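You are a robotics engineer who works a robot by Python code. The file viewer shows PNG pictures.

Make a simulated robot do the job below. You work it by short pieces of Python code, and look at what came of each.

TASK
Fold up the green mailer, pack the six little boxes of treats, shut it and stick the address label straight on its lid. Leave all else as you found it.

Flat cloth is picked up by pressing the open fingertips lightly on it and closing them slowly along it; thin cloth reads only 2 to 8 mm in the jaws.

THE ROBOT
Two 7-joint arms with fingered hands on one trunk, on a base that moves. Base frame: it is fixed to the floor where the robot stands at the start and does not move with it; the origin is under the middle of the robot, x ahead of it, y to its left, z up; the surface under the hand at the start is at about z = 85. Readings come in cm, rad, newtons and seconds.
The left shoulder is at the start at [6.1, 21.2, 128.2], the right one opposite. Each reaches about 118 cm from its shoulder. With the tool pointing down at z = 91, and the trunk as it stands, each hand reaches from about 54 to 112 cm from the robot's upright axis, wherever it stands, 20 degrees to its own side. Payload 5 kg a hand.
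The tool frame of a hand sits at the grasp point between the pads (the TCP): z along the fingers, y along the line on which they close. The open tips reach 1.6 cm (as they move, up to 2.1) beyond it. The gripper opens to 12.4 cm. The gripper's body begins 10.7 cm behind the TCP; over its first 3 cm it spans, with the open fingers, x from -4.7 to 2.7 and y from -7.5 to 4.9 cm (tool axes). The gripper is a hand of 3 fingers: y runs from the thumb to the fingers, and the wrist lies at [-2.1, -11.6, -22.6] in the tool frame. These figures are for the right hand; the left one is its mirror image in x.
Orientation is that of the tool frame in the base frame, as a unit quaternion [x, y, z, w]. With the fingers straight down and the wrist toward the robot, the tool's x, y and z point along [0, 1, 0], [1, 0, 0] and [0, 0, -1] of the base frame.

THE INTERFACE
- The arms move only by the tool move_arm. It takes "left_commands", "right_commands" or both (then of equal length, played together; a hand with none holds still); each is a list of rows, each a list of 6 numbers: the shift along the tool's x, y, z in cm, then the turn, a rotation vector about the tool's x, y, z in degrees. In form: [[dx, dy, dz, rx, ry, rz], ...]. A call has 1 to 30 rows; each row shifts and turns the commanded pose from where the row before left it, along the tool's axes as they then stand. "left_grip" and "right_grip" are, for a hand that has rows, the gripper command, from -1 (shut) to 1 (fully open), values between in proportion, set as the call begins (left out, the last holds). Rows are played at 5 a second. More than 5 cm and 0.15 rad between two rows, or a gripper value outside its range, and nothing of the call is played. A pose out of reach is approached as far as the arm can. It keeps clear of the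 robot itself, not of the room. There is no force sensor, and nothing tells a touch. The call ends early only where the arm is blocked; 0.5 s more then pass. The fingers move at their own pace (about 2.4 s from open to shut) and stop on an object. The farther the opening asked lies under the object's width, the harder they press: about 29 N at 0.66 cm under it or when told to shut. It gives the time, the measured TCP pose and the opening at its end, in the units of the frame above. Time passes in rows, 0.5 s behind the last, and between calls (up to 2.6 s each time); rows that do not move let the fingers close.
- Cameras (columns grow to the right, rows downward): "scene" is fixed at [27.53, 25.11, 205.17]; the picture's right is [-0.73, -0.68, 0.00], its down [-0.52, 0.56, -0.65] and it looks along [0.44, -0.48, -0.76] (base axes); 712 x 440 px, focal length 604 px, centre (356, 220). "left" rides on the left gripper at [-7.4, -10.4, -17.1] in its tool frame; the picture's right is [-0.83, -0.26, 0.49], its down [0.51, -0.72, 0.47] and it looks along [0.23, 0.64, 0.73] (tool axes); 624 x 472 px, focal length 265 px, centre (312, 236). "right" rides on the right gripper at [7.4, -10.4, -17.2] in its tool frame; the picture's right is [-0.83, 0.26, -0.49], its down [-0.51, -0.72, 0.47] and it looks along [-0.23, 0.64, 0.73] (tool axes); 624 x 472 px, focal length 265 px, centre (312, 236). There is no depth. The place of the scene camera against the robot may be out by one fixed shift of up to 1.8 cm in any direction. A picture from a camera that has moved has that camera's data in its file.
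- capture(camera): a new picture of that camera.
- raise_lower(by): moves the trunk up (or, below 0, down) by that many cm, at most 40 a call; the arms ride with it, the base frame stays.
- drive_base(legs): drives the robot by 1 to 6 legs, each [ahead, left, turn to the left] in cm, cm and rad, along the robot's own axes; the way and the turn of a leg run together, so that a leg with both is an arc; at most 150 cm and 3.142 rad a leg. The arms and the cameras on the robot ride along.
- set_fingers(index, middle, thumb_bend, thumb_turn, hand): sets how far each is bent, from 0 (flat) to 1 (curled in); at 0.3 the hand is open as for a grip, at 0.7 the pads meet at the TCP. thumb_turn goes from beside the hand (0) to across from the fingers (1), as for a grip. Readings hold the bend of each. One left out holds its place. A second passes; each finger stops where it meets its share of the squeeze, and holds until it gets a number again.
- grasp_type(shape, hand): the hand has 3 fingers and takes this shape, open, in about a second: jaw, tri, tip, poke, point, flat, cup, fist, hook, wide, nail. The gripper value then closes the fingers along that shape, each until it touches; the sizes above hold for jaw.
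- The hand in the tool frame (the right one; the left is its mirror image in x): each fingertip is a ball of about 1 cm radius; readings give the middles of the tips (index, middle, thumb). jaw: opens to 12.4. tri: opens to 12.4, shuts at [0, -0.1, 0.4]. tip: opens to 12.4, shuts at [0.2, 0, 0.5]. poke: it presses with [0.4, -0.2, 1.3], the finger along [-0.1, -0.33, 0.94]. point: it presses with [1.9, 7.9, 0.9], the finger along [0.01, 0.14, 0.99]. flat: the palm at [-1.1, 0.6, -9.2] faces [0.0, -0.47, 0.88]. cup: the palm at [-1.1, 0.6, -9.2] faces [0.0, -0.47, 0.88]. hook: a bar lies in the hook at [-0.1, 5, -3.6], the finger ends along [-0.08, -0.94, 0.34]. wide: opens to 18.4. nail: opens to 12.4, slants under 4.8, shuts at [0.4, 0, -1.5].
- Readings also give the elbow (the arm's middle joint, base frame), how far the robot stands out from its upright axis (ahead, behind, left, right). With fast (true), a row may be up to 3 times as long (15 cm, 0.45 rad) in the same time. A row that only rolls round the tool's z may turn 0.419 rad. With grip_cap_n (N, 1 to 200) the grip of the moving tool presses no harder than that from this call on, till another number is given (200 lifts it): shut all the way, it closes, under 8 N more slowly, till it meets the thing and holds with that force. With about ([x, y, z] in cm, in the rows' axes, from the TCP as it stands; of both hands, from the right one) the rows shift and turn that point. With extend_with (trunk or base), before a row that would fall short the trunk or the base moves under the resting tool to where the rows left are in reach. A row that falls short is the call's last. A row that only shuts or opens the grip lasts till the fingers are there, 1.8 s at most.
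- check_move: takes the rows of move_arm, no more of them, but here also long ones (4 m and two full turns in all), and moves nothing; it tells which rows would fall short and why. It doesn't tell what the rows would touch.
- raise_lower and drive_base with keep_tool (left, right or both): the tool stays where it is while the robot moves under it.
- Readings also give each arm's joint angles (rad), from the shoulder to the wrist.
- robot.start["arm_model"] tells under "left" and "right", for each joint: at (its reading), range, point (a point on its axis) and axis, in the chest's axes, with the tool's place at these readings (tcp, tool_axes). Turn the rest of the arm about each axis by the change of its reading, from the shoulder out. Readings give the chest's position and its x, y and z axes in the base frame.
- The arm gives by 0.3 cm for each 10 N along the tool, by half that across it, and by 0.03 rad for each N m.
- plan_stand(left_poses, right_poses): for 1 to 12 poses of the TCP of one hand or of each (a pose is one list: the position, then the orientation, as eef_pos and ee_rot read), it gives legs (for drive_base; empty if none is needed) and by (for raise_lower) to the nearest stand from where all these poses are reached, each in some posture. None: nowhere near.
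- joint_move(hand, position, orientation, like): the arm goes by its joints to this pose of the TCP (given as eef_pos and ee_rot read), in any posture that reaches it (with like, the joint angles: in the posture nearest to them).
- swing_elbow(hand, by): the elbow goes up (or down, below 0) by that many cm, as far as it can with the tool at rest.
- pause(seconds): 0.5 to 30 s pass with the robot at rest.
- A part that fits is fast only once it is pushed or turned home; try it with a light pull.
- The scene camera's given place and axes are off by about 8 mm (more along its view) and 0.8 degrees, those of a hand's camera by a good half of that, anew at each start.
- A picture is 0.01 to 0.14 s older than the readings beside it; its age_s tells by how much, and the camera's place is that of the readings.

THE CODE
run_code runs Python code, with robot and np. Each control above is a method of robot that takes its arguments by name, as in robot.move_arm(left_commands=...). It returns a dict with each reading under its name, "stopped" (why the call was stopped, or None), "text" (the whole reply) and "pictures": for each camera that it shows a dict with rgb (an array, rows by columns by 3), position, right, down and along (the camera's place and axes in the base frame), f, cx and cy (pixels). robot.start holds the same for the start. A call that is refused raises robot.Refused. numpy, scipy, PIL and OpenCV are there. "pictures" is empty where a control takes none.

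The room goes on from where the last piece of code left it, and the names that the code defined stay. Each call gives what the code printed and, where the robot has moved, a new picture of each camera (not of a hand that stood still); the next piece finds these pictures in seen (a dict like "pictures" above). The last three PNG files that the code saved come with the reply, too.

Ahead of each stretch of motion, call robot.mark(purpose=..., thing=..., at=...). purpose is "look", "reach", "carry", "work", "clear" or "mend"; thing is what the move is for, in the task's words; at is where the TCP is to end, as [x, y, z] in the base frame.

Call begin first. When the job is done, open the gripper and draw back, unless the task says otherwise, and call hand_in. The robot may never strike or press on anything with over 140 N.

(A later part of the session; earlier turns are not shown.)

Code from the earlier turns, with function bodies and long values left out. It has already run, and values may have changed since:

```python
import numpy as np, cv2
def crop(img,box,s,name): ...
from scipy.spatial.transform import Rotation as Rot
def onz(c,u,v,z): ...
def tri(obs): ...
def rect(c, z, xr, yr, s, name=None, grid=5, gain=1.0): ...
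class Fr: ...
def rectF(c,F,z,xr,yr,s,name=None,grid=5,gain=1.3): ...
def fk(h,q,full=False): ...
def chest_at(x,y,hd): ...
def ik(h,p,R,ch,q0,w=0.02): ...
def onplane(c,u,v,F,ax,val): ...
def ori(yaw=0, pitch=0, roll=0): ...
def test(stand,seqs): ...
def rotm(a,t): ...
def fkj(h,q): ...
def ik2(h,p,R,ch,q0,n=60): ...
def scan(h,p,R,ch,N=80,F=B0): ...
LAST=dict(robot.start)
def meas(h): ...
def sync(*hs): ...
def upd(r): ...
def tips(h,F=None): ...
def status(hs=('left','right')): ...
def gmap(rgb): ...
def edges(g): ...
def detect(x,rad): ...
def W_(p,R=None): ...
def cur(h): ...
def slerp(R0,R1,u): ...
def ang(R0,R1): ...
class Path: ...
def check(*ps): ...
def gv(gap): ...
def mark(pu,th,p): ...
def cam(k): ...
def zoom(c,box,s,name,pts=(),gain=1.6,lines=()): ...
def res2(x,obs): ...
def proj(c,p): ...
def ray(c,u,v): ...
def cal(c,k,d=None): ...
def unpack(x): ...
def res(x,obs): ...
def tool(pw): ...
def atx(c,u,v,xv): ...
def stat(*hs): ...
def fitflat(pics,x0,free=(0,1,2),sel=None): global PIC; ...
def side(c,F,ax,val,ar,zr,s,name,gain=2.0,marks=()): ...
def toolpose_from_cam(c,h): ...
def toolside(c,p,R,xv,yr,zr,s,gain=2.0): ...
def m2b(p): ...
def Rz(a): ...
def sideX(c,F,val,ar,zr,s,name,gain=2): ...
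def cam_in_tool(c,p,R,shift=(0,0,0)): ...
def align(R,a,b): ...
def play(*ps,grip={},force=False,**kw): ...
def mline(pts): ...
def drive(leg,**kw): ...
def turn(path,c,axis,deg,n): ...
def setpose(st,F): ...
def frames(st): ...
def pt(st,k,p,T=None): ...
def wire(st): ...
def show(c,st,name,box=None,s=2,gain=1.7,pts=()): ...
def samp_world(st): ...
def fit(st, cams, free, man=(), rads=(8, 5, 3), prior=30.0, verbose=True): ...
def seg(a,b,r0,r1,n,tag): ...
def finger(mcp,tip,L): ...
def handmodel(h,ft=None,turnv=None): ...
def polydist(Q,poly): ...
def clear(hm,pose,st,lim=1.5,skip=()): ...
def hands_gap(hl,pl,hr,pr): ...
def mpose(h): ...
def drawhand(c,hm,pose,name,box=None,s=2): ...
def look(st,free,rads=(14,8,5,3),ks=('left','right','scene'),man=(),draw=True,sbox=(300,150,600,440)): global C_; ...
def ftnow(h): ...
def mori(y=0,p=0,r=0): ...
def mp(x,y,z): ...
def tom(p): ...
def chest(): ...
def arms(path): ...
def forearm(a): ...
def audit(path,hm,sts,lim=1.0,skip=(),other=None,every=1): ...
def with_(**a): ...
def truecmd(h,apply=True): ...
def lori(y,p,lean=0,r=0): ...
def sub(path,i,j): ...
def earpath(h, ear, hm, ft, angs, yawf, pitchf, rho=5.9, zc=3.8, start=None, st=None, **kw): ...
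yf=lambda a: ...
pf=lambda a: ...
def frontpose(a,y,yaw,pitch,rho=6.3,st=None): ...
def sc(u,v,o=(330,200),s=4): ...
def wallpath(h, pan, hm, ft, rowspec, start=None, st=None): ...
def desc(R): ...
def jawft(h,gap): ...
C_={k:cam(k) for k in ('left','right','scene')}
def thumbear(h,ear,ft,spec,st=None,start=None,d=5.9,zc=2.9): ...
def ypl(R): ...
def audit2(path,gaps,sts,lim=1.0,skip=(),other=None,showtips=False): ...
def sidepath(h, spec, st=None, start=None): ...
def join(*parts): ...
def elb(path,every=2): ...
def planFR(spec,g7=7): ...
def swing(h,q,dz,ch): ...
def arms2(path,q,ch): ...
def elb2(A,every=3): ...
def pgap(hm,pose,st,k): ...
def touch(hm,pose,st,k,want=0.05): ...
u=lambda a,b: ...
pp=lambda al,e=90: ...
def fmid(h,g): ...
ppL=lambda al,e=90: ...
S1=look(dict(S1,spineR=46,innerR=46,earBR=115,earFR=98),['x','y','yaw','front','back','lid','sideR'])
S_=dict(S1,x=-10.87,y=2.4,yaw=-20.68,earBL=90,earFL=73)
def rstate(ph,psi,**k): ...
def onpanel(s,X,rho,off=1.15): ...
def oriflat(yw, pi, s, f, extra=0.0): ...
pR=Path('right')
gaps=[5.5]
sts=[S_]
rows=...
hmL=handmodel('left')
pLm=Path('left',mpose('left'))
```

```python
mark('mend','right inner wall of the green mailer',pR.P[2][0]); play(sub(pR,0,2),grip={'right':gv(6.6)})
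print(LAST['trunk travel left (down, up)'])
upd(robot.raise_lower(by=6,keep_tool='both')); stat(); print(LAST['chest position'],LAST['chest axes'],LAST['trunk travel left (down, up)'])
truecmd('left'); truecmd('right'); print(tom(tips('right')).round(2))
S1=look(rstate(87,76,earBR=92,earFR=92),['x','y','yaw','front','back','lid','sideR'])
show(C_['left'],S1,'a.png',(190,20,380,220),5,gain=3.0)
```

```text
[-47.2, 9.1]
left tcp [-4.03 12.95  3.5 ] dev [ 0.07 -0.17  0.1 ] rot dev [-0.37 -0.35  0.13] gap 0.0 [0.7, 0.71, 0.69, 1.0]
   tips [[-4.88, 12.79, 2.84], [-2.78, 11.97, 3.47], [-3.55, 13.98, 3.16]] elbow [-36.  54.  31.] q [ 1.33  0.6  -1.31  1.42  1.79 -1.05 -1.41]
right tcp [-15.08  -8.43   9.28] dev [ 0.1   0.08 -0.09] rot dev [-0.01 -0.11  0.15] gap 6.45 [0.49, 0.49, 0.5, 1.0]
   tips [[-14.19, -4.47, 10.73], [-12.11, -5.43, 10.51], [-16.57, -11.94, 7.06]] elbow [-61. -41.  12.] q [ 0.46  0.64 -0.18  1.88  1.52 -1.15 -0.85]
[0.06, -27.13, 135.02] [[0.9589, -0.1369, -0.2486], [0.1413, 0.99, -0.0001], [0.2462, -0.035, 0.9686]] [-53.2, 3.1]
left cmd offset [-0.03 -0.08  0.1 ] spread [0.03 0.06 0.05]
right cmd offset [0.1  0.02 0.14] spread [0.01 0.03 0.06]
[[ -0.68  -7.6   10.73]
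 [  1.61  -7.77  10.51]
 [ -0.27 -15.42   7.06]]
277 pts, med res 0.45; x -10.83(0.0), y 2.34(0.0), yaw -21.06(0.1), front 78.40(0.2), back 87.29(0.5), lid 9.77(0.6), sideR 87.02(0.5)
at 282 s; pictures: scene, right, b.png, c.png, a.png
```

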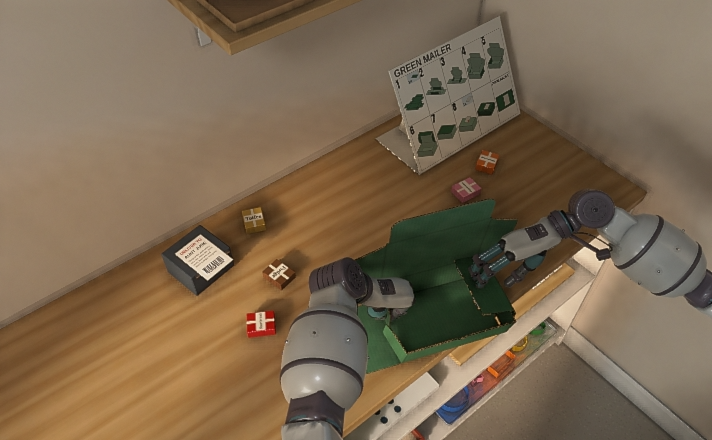

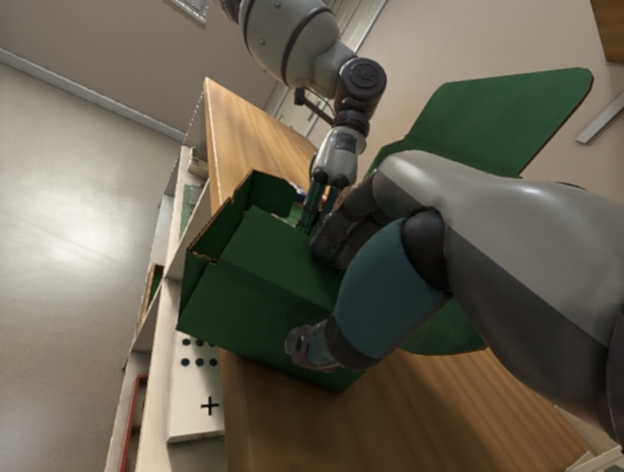

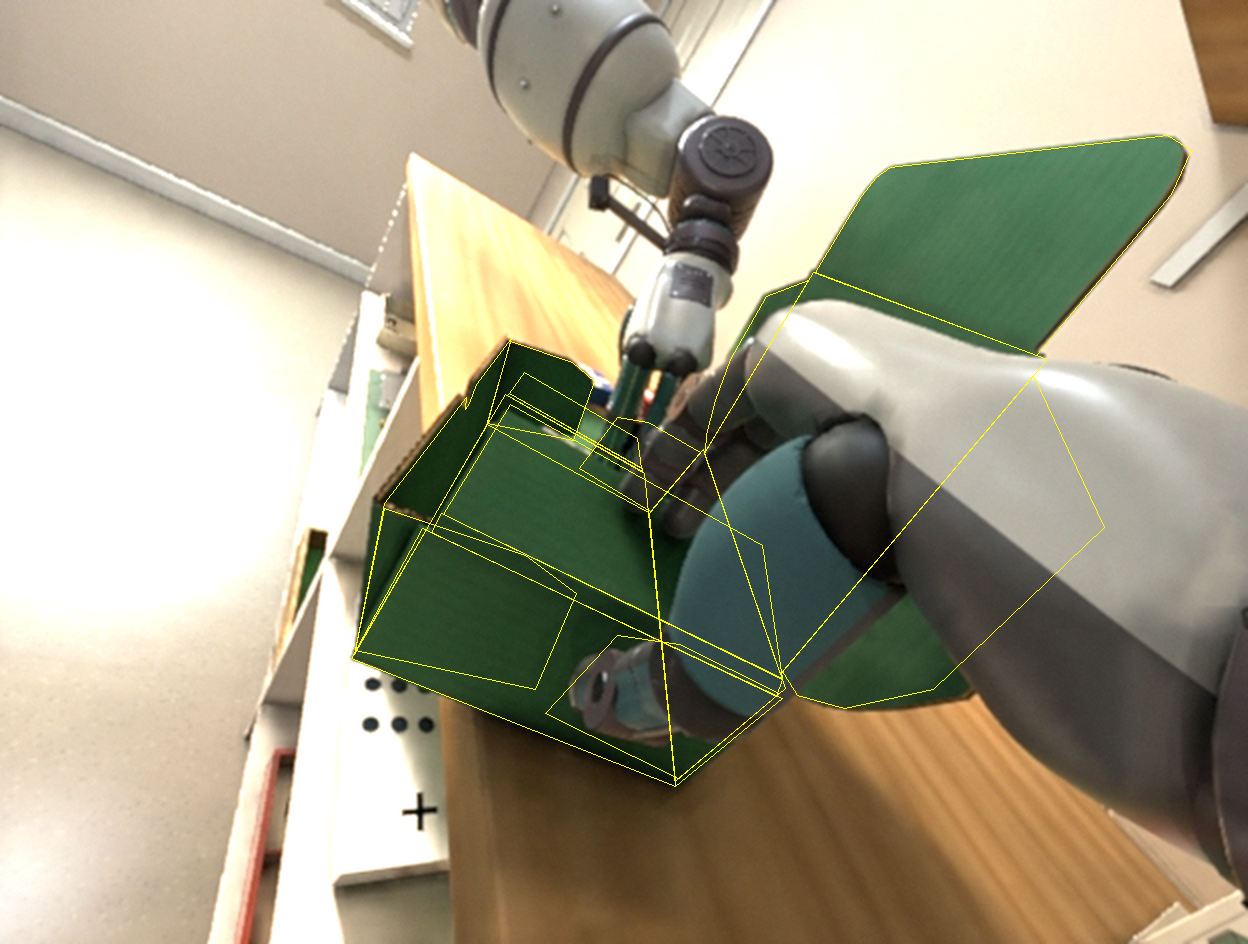

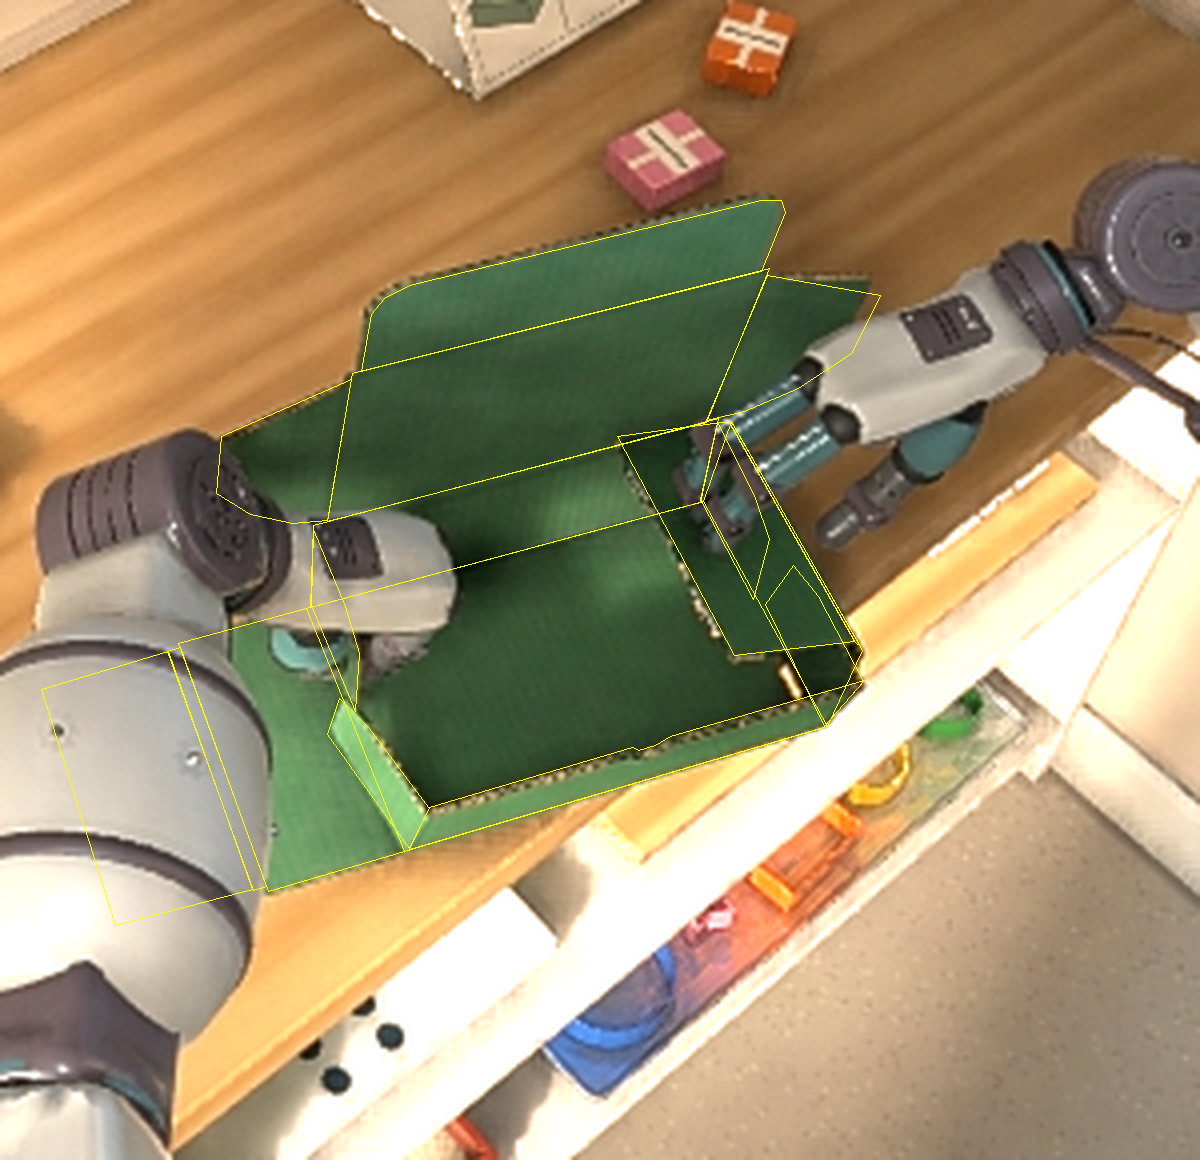

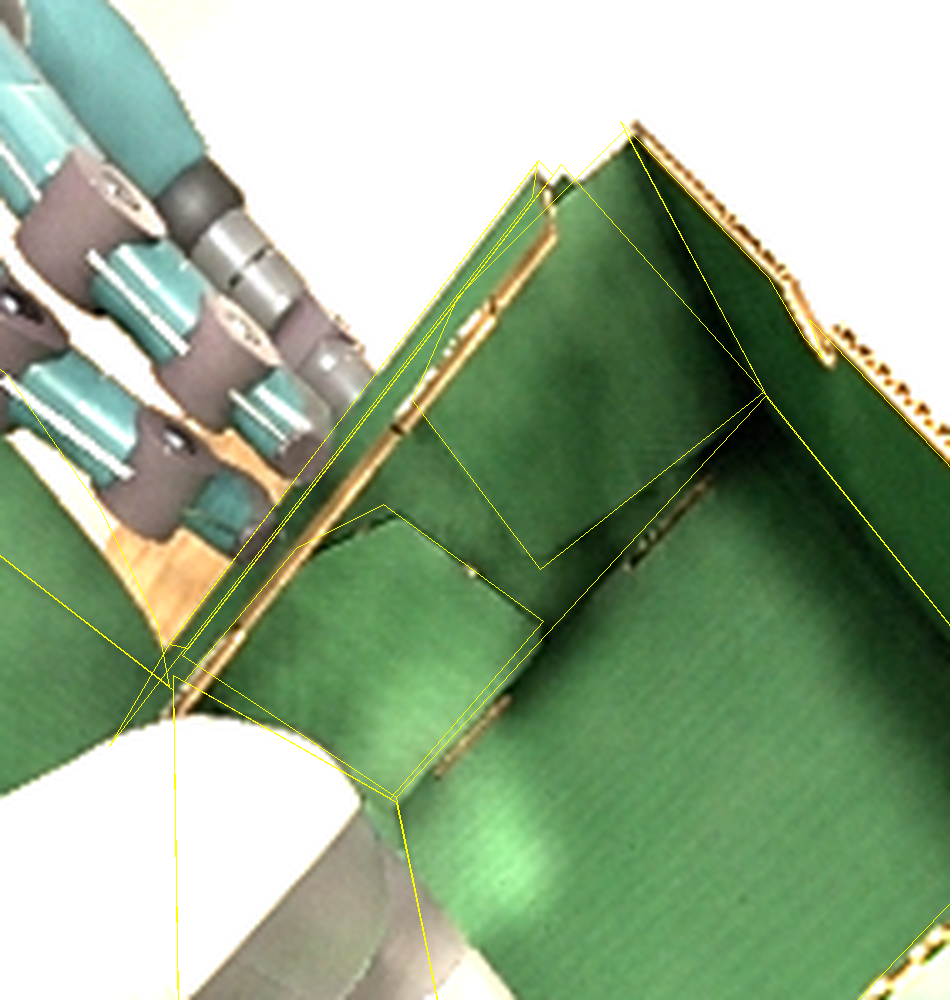

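```python
S_=dict(S1,x=-10.85,y=2.36,yaw=-20.95,flapR=2); Rm=Rz(S_['yaw'])
f9=jawft('right',9); Ltm=np.linalg.norm(f9[2]-f9[1])
def twopt(f,Mw,Tw,tilt):
    # pose with the middle tip at Mw, the thumb toward Tw; tilt: lean of the hand's top toward +Y of the box (deg)
    a=(f[2]-f[1])/np.linalg.norm(f[2]-f[1]); b=(Tw-Mw)/np.linalg.norm(Tw-Mw); R0=Rot.align_vectors([b,[0,0,-1]],[a,[0,0,1]],weights=[1e4,1])[0].as_matrix()
    best=min(((abs(np.degrees(np.arctan2(-(Rm.T@(rotm(b,np.radians(t))@R0))[1,2],-(rotm(b,np.radians(t))@R0)[2,2]))-tilt),t) for t in np.arange(-60,60,.25)))
    R=rotm(b,np.radians(best[1]))@R0; return Mw-R@f[1],R
pR=Path('right'); gaps=[6.6]; sts=[S_]
rows=[(87,79,1.3,5.25,81,24,7.2),(87,79,0.8,5.2,74,22,7.8),(87,79,0.2,5.1,67,19.5,8.4),(87,79,-0.4,5.0,60,17.5,8.9),(87,79,-1.0,4.9,53,15.5,9),(87,79,-1.5,4.85,46,14.5,9),(87,79,-1.8,4.8,39,14.5,9),(87,79,-1.9,4.8,32.5,17,9),(87,79,-1.8,4.8,27,20,9),(87,79,-1.3,4.8,23.5,22.5,9)]
for ph,psi,X,rho,yw,pi,g in rows:
    s=rstate(ph,psi,earBR=92,earFR=92); f=jawft('right',g); R,r=oriflat(yw,pi,s,f,0.1); pR.to(onpanel(s,X,rho),R,about=f[1],n=1); gaps.append(g); sts.append(s)
nb=len(pR); zM=(Rm.T@pR.P[-1][1])[:,2]; print('tilt now',np.degrees(np.arctan2(-zM[1],-zM[2])))
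def rollrows(spec,path,gaps,sts):
    for fr,ph,psi,rho,Yt,zt,push,tilt in spec:
        s=rstate(ph,psi,earBR=91,earFR=91,front=fr,back=89); T=tom(pt(s,'front',(-8.15-zt,Yt,-1.15+push))); m=tom(onpanel(s,0,rho))
        m[0]=T[0]+np.sqrt(Ltm**2-(m[1]-T[1])**2-(m[2]-T[2])**2); path.P.append(twopt(f9,mp(*m),mp(*T),tilt)); gaps.append(9); sts.append(s)
specC=[(82,87,80,4.8,-11,6.2,0.1,-19),(87,87,82,4.8,-10.8,6.0,0.3,-17),(90,87,86,4.8,-10.6,5.8,0.5,-15),(90,87,98,4.75,-10.5,5.3,0.5,-11),(90,87.5,111,4.7,-10.5,4.7,0.5,-7),(90,88,124,4.7,-10.5,4.1,0.5,-3)]
specD=[(90,89,137,4.8,-10.5,3.6,0.5,1),(90,89.5,149,4.9,-10.6,3.1,0.5,4),(90,90,160,5.0,-10.7,2.7,0.4,7),(90,90,170,5.1,-10.8,2.4,0.4,9),(90,90,180,5.2,-10.9,2.3,0.3,10)]
rollrows(specC,pR,gaps,sts); nc=len(pR); rollrows(specD,pR,gaps,sts)
hmL=handmodel('left'); pLm=Path('left',mpose('left'))
audit2(pR,gaps,sts,0.9,other=(hmL,pLm),showtips=True); print([ypl(R) for p,R in pR.P[nb::3]]); print(arms(pR)[-1][2].round(2))
```

```text
tilt now -20.614035230202557
0  el [-61. -41.  12.] m0.63     innerR/middleT -0.0 innerR/indexT 0.1 [[-0.8, -7.6, 11.0], [1.7, -7.6, 10.9], [-0.3, -15.4, 7.3]]
1  el [-63. -41.  12.] m0.56     innerR/middleT 0.1 innerR/indexT 0.2 [[-1.1, -7.5, 10.8], [1.3, -7.8, 10.7], [-1.6, -15.9, 7.1]]
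2  el [-65. -41.  12.] m0.48     innerR/middleT 0.1 innerR/indexT 0.2 [[-1.6, -7.3, 10.9], [0.8, -7.8, 10.7], [-3.3, -16.2, 7.2]]
3  el [-66. -41.  12.] m0.41     innerR/middleT 0.1 innerR/indexT 0.2 [[-2.1, -7.1, 10.9], [0.2, -7.9, 10.6], [-5.2, -16.4, 7.5]]
4  el [-67. -41.  11.] m0.34     innerR/middleT 0.1 innerR/indexT 0.2 [[-2.6, -6.9, 10.9], [-0.4, -8.0, 10.6], [-7.0, -16.3, 7.7]]
5  el [-67. -39.  10.] m0.28     innerR/middleT 0.1 innerR/indexT 0.2 [[-3.1, -6.8, 11.0], [-1.0, -8.1, 10.6], [-8.7, -15.7, 8.0]]
6  el [-68. -37.   8.] m0.23     innerR/middleT 0.1 innerR/indexT 0.2 [[-3.4, -6.6, 11.0], [-1.5, -8.2, 10.6], [-10.1, -14.8, 8.2]]
7  el [-69. -34.   7.] m0.19     innerR/middleT 0.1 innerR/indexT 0.2 front/thumbT 0.9 [[-3.5, -6.4, 11.0], [-1.8, -8.2, 10.6], [-11.2, -13.8, 8.3]]
8  el [-71. -31.   5.] m0.16     innerR/middleT 0.1 innerR/indexT 0.2 [[-3.4, -6.3, 11.1], [-1.9, -8.2, 10.6], [-11.7, -12.6, 7.8]]
9  el [-74. -28.   4.] m0.15     innerR/middleT 0.1 innerR/indexT 0.2 [[-3.1, -6.2, 11.1], [-1.8, -8.2, 10.6], [-11.9, -11.6, 7.3]]
10  el [-75. -26.   4.] m0.16     innerR/middleT 0.1 innerR/indexT 0.2 front/thumbT 0.7 [[-2.5, -6.1, 11.1], [-1.3, -8.2, 10.6], [-11.4, -10.9, 6.8]]
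11  el [-75. -26.   4.] m0.18     front/thumbT -0.1 innerR/indexT 0.0 innerR/middleT 0.1 front/thumb3 0.4 earFR/thumb3 0.7 earFR/thumbT 0.7 [[-1.5, -6.1, 10.8], [-0.2, -8.2, 10.5], [-10.1, -11.0, 6.1]]
12  el [-74. -25.   3.] m0.19     front/thumbT -0.3 innerR/indexT 0.1 innerR/middleT 0.1 front/thumb3 0.3 earFR/thumb3 0.7 earFR/thumbT 0.8 [[-0.6, -5.9, 10.6], [0.6, -8.1, 10.3], [-9.3, -10.8, 6.0]]
13  el [-73. -25.   3.] m0.20     front/thumbT -0.5 innerR/middleT 0.1 front/thumb3 0.2 innerR/indexT 0.2 earFR/thumb3 0.8 earFR/thumbT 0.9 front/thumb2 0.9 [[0.0, -5.8, 10.2], [1.2, -8.0, 10.0], [-8.8, -10.6, 5.9]]
14  el [-71. -24.   3.] m0.22     front/thumbT -0.5 front/thumb3 0.1 innerR/middleT 0.1 innerR/indexT 0.5 front/thumb2 0.7 [[0.3, -5.5, 9.1], [1.4, -7.7, 8.9], [-8.8, -10.5, 5.4]]
15  el [-70. -23.   3.] m0.24     front/thumbT -0.5 front/thumb3 0.1 innerR/middleT 0.1 front/thumb2 0.7 [[0.5, -5.5, 7.8], [1.5, -7.7, 7.8], [-8.8, -10.5, 4.8]]
16  el [-68. -22.   3.] m0.27     front/thumbT -0.5 front/thumb3 0.0 innerR/middleT 0.1 front/thumb2 0.6 [[0.7, -5.6, 6.6], [1.7, -7.8, 6.6], [-8.8, -10.5, 4.2]]
17  el [-67. -21.   3.] m0.30     front/thumbT -0.5 front/thumb3 -0.0 innerR/middleT 0.1 front/thumb2 0.4 innerR/thumb3 0.7 innerR/thumb2 0.9 [[1.0, -5.8, 5.4], [1.9, -8.1, 5.5], [-8.8, -10.5, 3.7]]
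18  el [-66. -20.   3.] m0.32     front/thumbT -0.5 front/thumb3 -0.1 innerR/middleT 0.1 front/thumb2 0.2 innerR/thumb3 0.5 innerR/thumbT 0.6 innerR/middle3 0.8 innerR/thumb2 0.8 [[1.2, -6.3, 4.3], [2.1, -8.6, 4.5], [-8.8, -10.6, 3.2]]
19  el [-65. -19.   3.] m0.35     front/thumbT -0.4 front/thumb3 0.0 front/thumb2 0.1 innerR/middleT 0.1 innerR/thumbT 0.3 innerR/thumb3 0.5 front/thumb1 0.6 innerR/middle3 0.6 [[1.3, -6.9, 3.5], [2.1, -9.2, 3.8], [-8.9, -10.7, 2.8]]
20  el [-64. -18.   3.] m0.37  tab indexT 1.8   front/thumbT -0.4 front/thumb2 -0.1 front/thumb3 -0.0 innerR/middleT 0.1 front/thumb1 0.2 innerR/thumbT 0.2 innerR/middle3 0.5 innerR/thumb3 0.6 [[1.6, -7.6, 2.8], [2.2, -10.0, 3.2], [-8.9, -10.8, 2.5]]
21  el [-64. -17.   3.] m0.32  tab indexT 1.4   front/thumb2 -0.3 front/thumbT -0.3 front/thumb3 0.0 front/thumb1 0.1 innerR/middleT 0.1 innerR/middle3 0.3 earBR/middleT 0.5 innerR/middle2 0.5 [[1.7, -8.4, 2.4], [2.1, -10.8, 2.7], [-9.0, -10.9, 2.4]]
[(np.float64(23.5), np.float64(22.5), np.float64(11.1)), (np.float64(23.7), np.float64(23.5), np.float64(4.8)), (np.float64(22.9), np.float64(13.4), np.float64(-2.5)), (np.float64(16.2), np.float64(4.8), np.float64(-8.5))]
[ 0.37  0.13 -0.35  2.12 -0.32 -1.69  0.41]
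at 282 s; pictures: none, as the robot has not moved
```

```python
pR.P=pR.P[:nb+1]; gaps=gaps[:nb+1]; sts=sts[:nb+1]
rollrows([(82,87,80,4.8,-11,6.2,0.0,-19),(87,87,82,4.8,-10.8,6.0,0.15,-17),(90,87,85,4.8,-10.6,5.8,0.25,-15)],pR,gaps,sts)
pL=Path('left').by([0,0,-0.3],n=2)
mark('mend','front wall of the green mailer',pR.P[-1][0]); play(pL,pR,grip={'right':gv(9)}); stat(); print(tom(tips('right')).round(2),LAST['right_fingertips'])
S1=look(dict(sts[-1],front=88),['x','y','yaw','front','back','lid','sideR'])
show(C_['left'],S1,'a.png',(190,20,400,230),5,gain=3.0)
```

```text
left tcp [-4.   13.05  3.37] dev [0.13 0.02 0.17] rot dev [-0.36 -0.35  0.02] gap 0.0 [0.7, 0.71, 0.69, 1.0]
   tips [[-4.85, 12.9, 2.71], [-2.82, 12.1, 3.5], [-3.51, 14.02, 3.05]] elbow [-36.  54.  31.] q [ 1.32  0.6  -1.31  1.41  1.79 -1.05 -1.42]
right tcp [-18.36  -4.1    8.35] dev [-0.18  0.05 -0.05] rot dev [ 0.17  0.05 -0.14] gap 9.26 [0.41, 0.41, 0.4, 0.99]
   tips [[-13.24, -3.04, 10.22], [-13.13, -5.45, 9.9], [-23.27, -4.22, 5.68]] elbow [-74. -23.   3.] q [ 0.15  0.24 -0.22  2.3   0.   -1.1   0.34]
[[ -0.3   -5.9   10.22]
 [  0.67  -8.11   9.9 ]
 [ -9.25 -10.59   5.68]] [[0.8, 5.48, 0.46], [-1.63, 5.36, 0.53], [0.05, -5.57, 0.45]]
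314 pts, med res 0.44; x -10.79(0.0), y 2.58(0.0), yaw -20.99(0.1), front 87.74(0.3), back 86.08(0.5), lid 10.82(0.7), sideR 85.93(0.2)
at 285 s; pictures: scene, right, b.png, c.png, a.png
```

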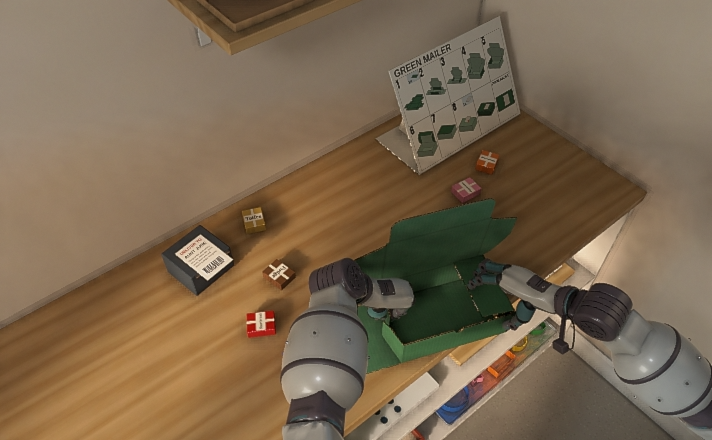

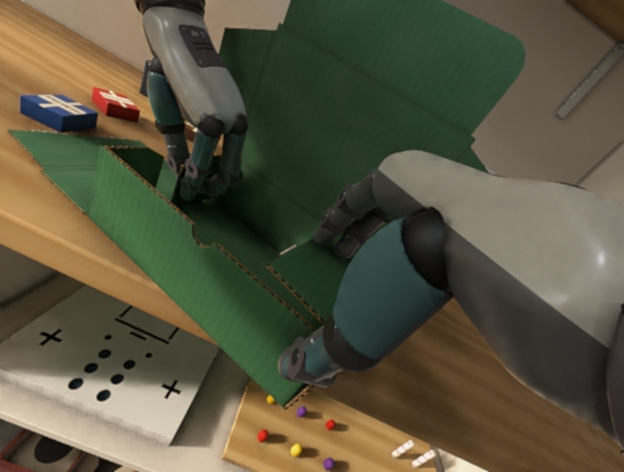

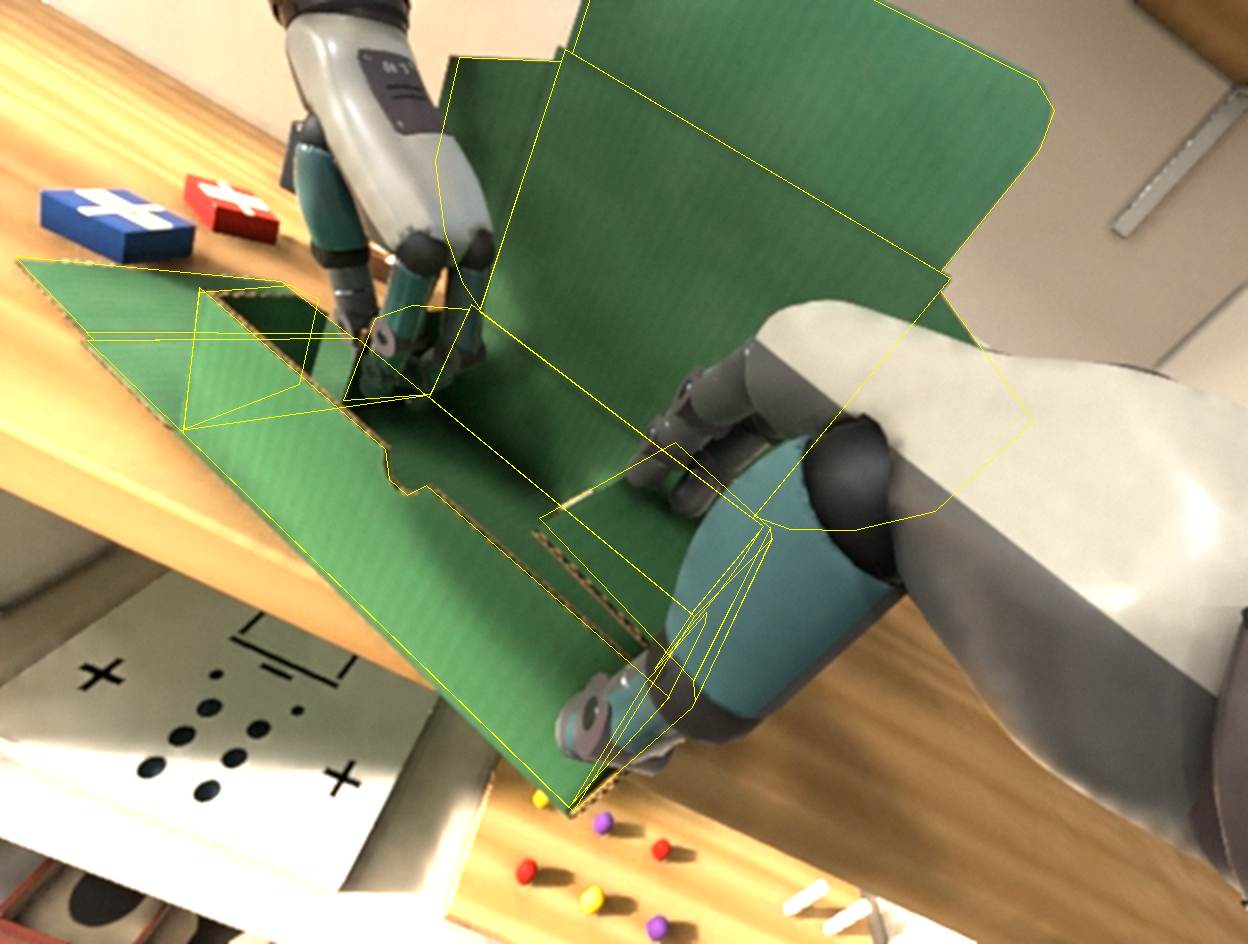

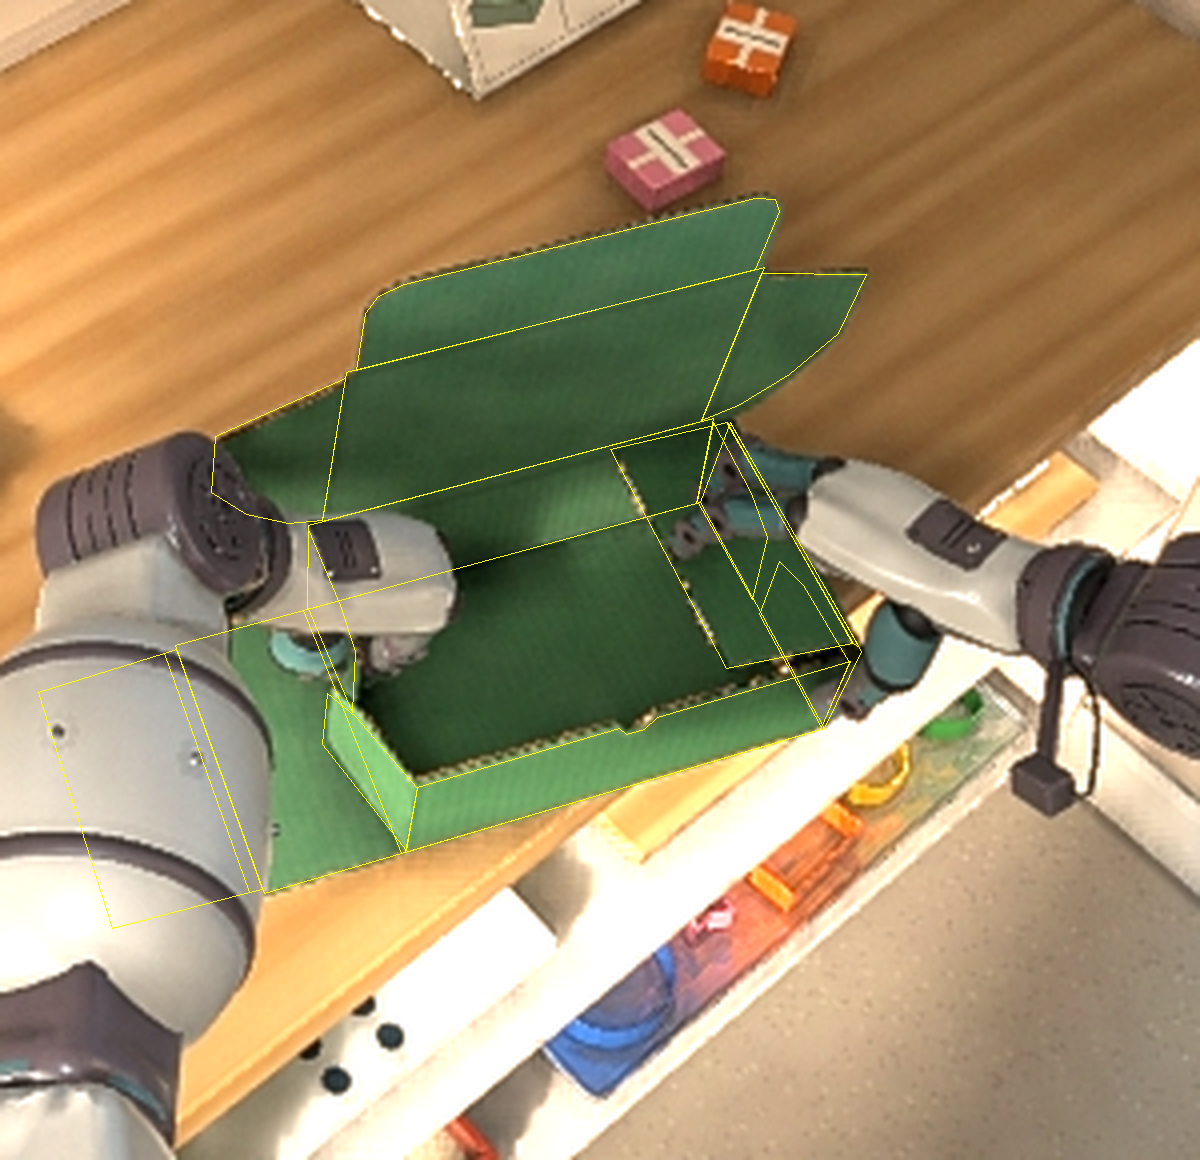

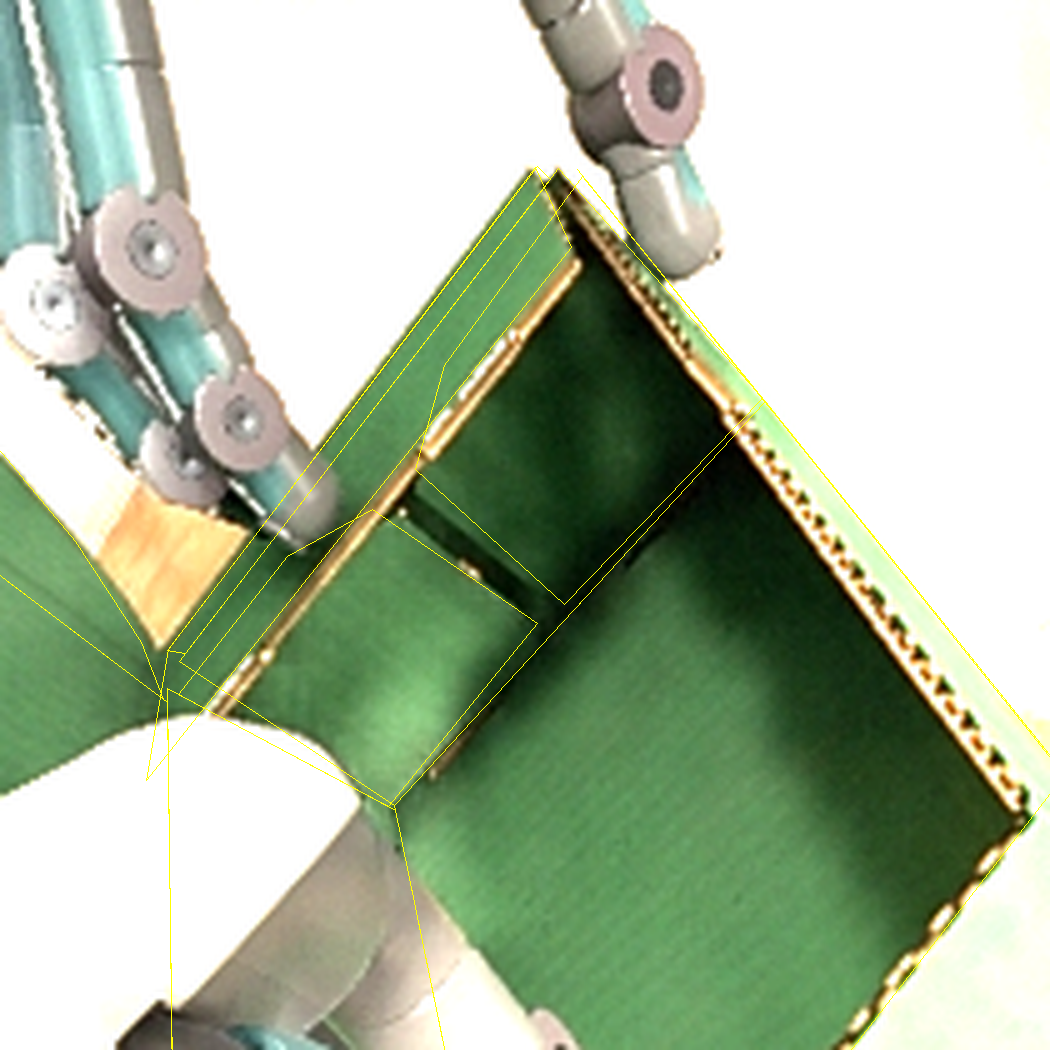

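```python
import inspect
print(S_); print(S1)
stat()
```

```text
{'front': np.float64(78.40221844951847), 'back': np.float64(87.28770207379539), 'lid': np.float64(9.766842522677125), 'tuck': 0, 'flapL': 0, 'earFL': 73, 'earBL': 90, 'sideL': 0.0, 'spineL': 0.0, 'innerL': 0.0, 'flapR': 2, 'earFR': 92, 'earBR': 92, 'sideR': np.float64(87.01760525706315), 'spineR': 39.5, 'innerR': 39.5, 'x': -10.85, 'y': 2.36, 'z': 0.1, 'yaw': -20.95, 'tilt': 0, 'rollx': 0}
{'front': np.float64(87.74187093221589), 'back': np.float64(86.07982731009919), 'lid': np.float64(10.817143632410923), 'tuck': 0, 'flapL': 0, 'earFL': 73, 'earBL': 90, 'sideL': 0.0, 'spineL': 0.0, 'innerL': 0.0, 'flapR': 2, 'earFR': 91, 'earBR': 91, 'sideR': np.float64(85.93085272056194), 'spineR': 44.0, 'innerR': 44.0, 'x': np.float64(-10.790621012964717), 'y': np.float64(2.575219379531969), 'z': 0.1, 'yaw': np.float64(-20.989687328334668), 'tilt': 0, 'rollx': 0}
left tcp [-4.   13.05  3.37] dev [0.13 0.02 0.17] rot dev [-0.36 -0.35  0.02] gap 0.0 [0.7, 0.71, 0.69, 1.0]
   tips [[-4.85, 12.9, 2.71], [-2.82, 12.1, 3.5], [-3.51, 14.02, 3.05]] elbow [-36.  54.  31.] q [ 1.32  0.6  -1.31  1.41  1.79 -1.05 -1.42]
right tcp [-18.36  -4.1    8.35] dev [-0.18  0.05 -0.05] rot dev [ 0.17  0.05 -0.14] gap 9.26 [0.41, 0.41, 0.4, 0.99]
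   tips [[-13.24, -3.04, 10.22], [-13.13, -5.45, 9.9], [-23.27, -4.22, 5.68]] elbow [-74. -23.   3.] q [ 0.15  0.24 -0.22  2.3   0.   -1.1   0.34]
at 285 s; pictures: none, as the robot has not moved
```

```python
from PIL import Image
for c,n in (('scene','a'),('left','b'),('right','c')):
    r=robot.capture(camera=c); im=r['pictures'][c]['rgb']
    Image.fromarray(im).resize((im.shape[1]*2,im.shape[0]*2),Image.LANCZOS).save(n+'.png')
```

```text
at 285 s; pictures: a.png, b.png, c.png
```

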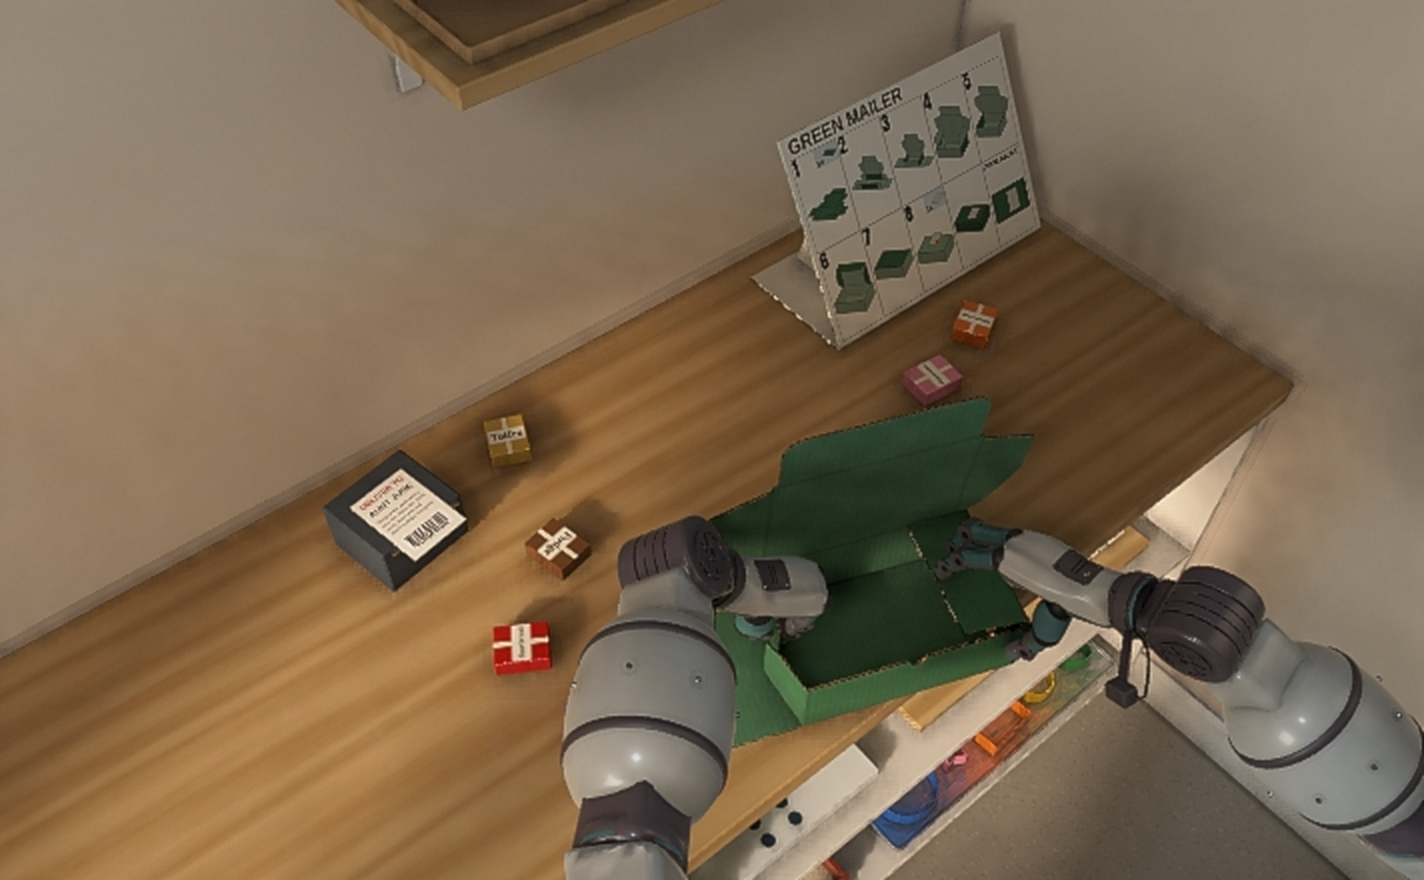

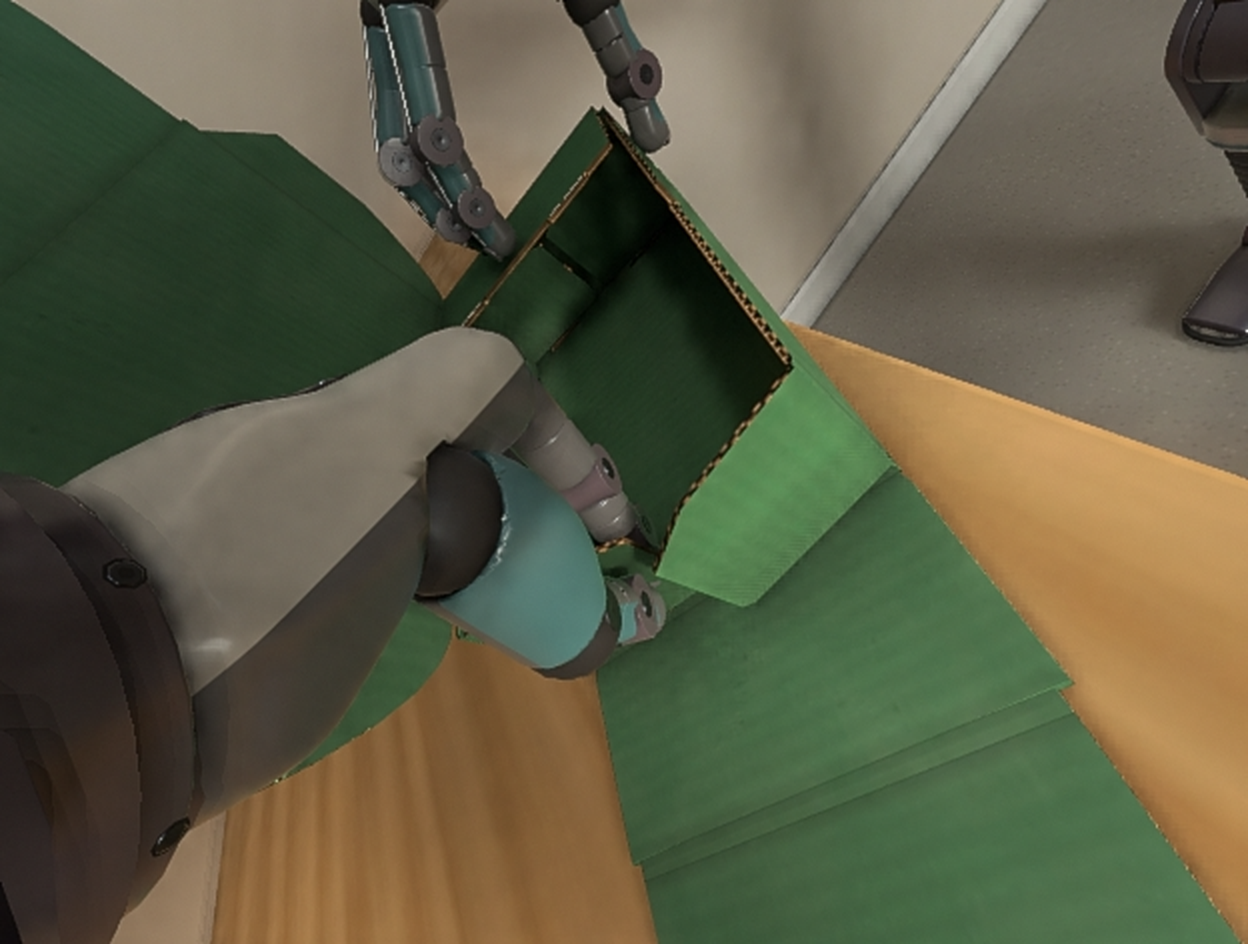

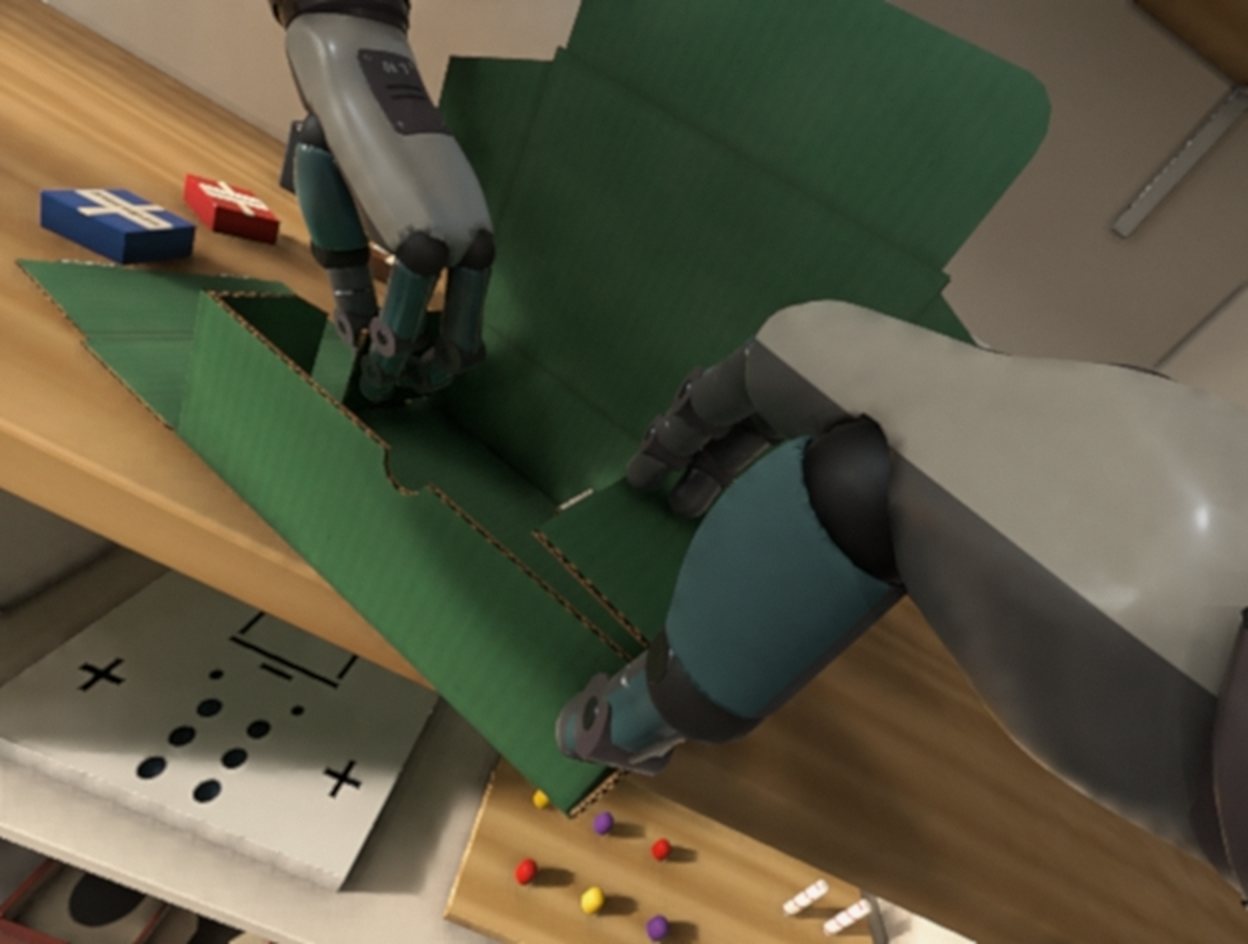

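```python
pr=Path('right'); gaps=[9]; sts=[rstate(86,86,earBR=91,earFR=91,front=89,back=89)]
rollrows([(90,87,98,4.75,-10.5,5.3,.25,-11),(90,87.5,111,4.7,-10.5,4.7,.2,-7),(90,88,124,4.7,-10.5,4.1,.1,-3)],pr,gaps,sts)
audit2(pr,gaps,sts,showtips=True)
print(np.round(pr.rows(),2)); print(f9,Ltm)
```

```text
0  el [-74. -23.   3.] m0.21     front/thumbT -0.3 innerR/indexT 0.2 innerR/middleT 0.2 front/thumb3 0.3 earFR/thumb3 0.9 earFR/thumbT 0.9 [[-0.2, -5.8, 10.3], [0.9, -8.0, 10.1], [-9.1, -10.6, 5.9]]
1  el [-72. -23.   3.] m0.23     front/thumbT -0.2 innerR/middleT 0.1 front/thumb3 0.4 innerR/indexT 0.5 front/thumb2 1.0 [[0.0, -5.5, 9.1], [1.1, -7.7, 8.9], [-9.1, -10.5, 5.4]]
2  el [-71. -22.   3.] m0.25     front/thumbT -0.2 innerR/middleT 0.1 front/thumb3 0.4 innerR/indexT 0.9 front/thumb2 1.0 [[0.2, -5.5, 7.8], [1.2, -7.7, 7.8], [-9.1, -10.5, 4.8]]
3  el [-69. -21.   3.] m0.27     front/thumbT -0.1 innerR/middleT 0.1 front/thumb3 0.4 front/thumb2 1.0 [[0.3, -5.6, 6.6], [1.3, -7.8, 6.6], [-9.2, -10.5, 4.2]]
[[ 0.06 -0.16  0.86  3.95 -2.28 -0.03]
 [-0.01 -0.24  0.87  3.42 -2.75  0.08]
 [-0.04 -0.25  0.86  3.28 -2.8   0.95]]
[[ 0.89  5.43  0.41]
 [-1.58  5.5   0.48]
 [ 0.05 -5.5   0.29]] 11.119949191935074
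at 285 s; pictures: none, as the robot has not moved
```

```python
mark('work','right inner wall of the green mailer',pr.P[-1][0])
play(pr); stat()
S1=look(dict(S1,sideR=88,spineR=63,innerR=63,front=89),['x','y','yaw','front','back','lid','sideR','innerR'],rads=(8,5,3))
print(tom(tips('right')).round(2))
```

```text
left tcp [-4.   13.07  3.33] dev [0.13 0.04 0.13] rot dev [-0.26 -0.36  0.14] gap 0.0 [0.7, 0.71, 0.69, 1.0]
   tips [[-4.85, 12.91, 2.67], [-2.82, 12.12, 3.45], [-3.52, 14.04, 3.01]] elbow [-36.  54.  31.] q [ 1.32  0.6  -1.31  1.41  1.79 -1.05 -1.42]
right tcp [-17.91  -3.98   5.72] dev [ 0.01  0.03 -0.04] rot dev [ 0.09 -0.34  0.05] gap 7.71 [0.46, 0.45, 0.45, 0.99]
   tips [[-13.23, -3.06, 6.3], [-13.02, -5.38, 6.44], [-22.59, -4.17, 4.16]] elbow [-69. -22.   3.] q [ 0.25  0.22 -0.3   2.24 -0.11 -1.35  0.34]
277 pts, med res 0.63; x -10.55(0.0), y 2.48(0.0), yaw -19.84(0.1), front 90.10(0.2), back 85.88(0.8), lid 11.43(1.1), sideR 80.72(0.6), innerR 73.50(2.3)
[[ -0.28  -5.92   6.3 ]
 [  0.75  -8.01   6.44]
 [ -8.63 -10.29   4.16]]
at 286 s; pictures: scene, right, a.png, b.png, c.png
```

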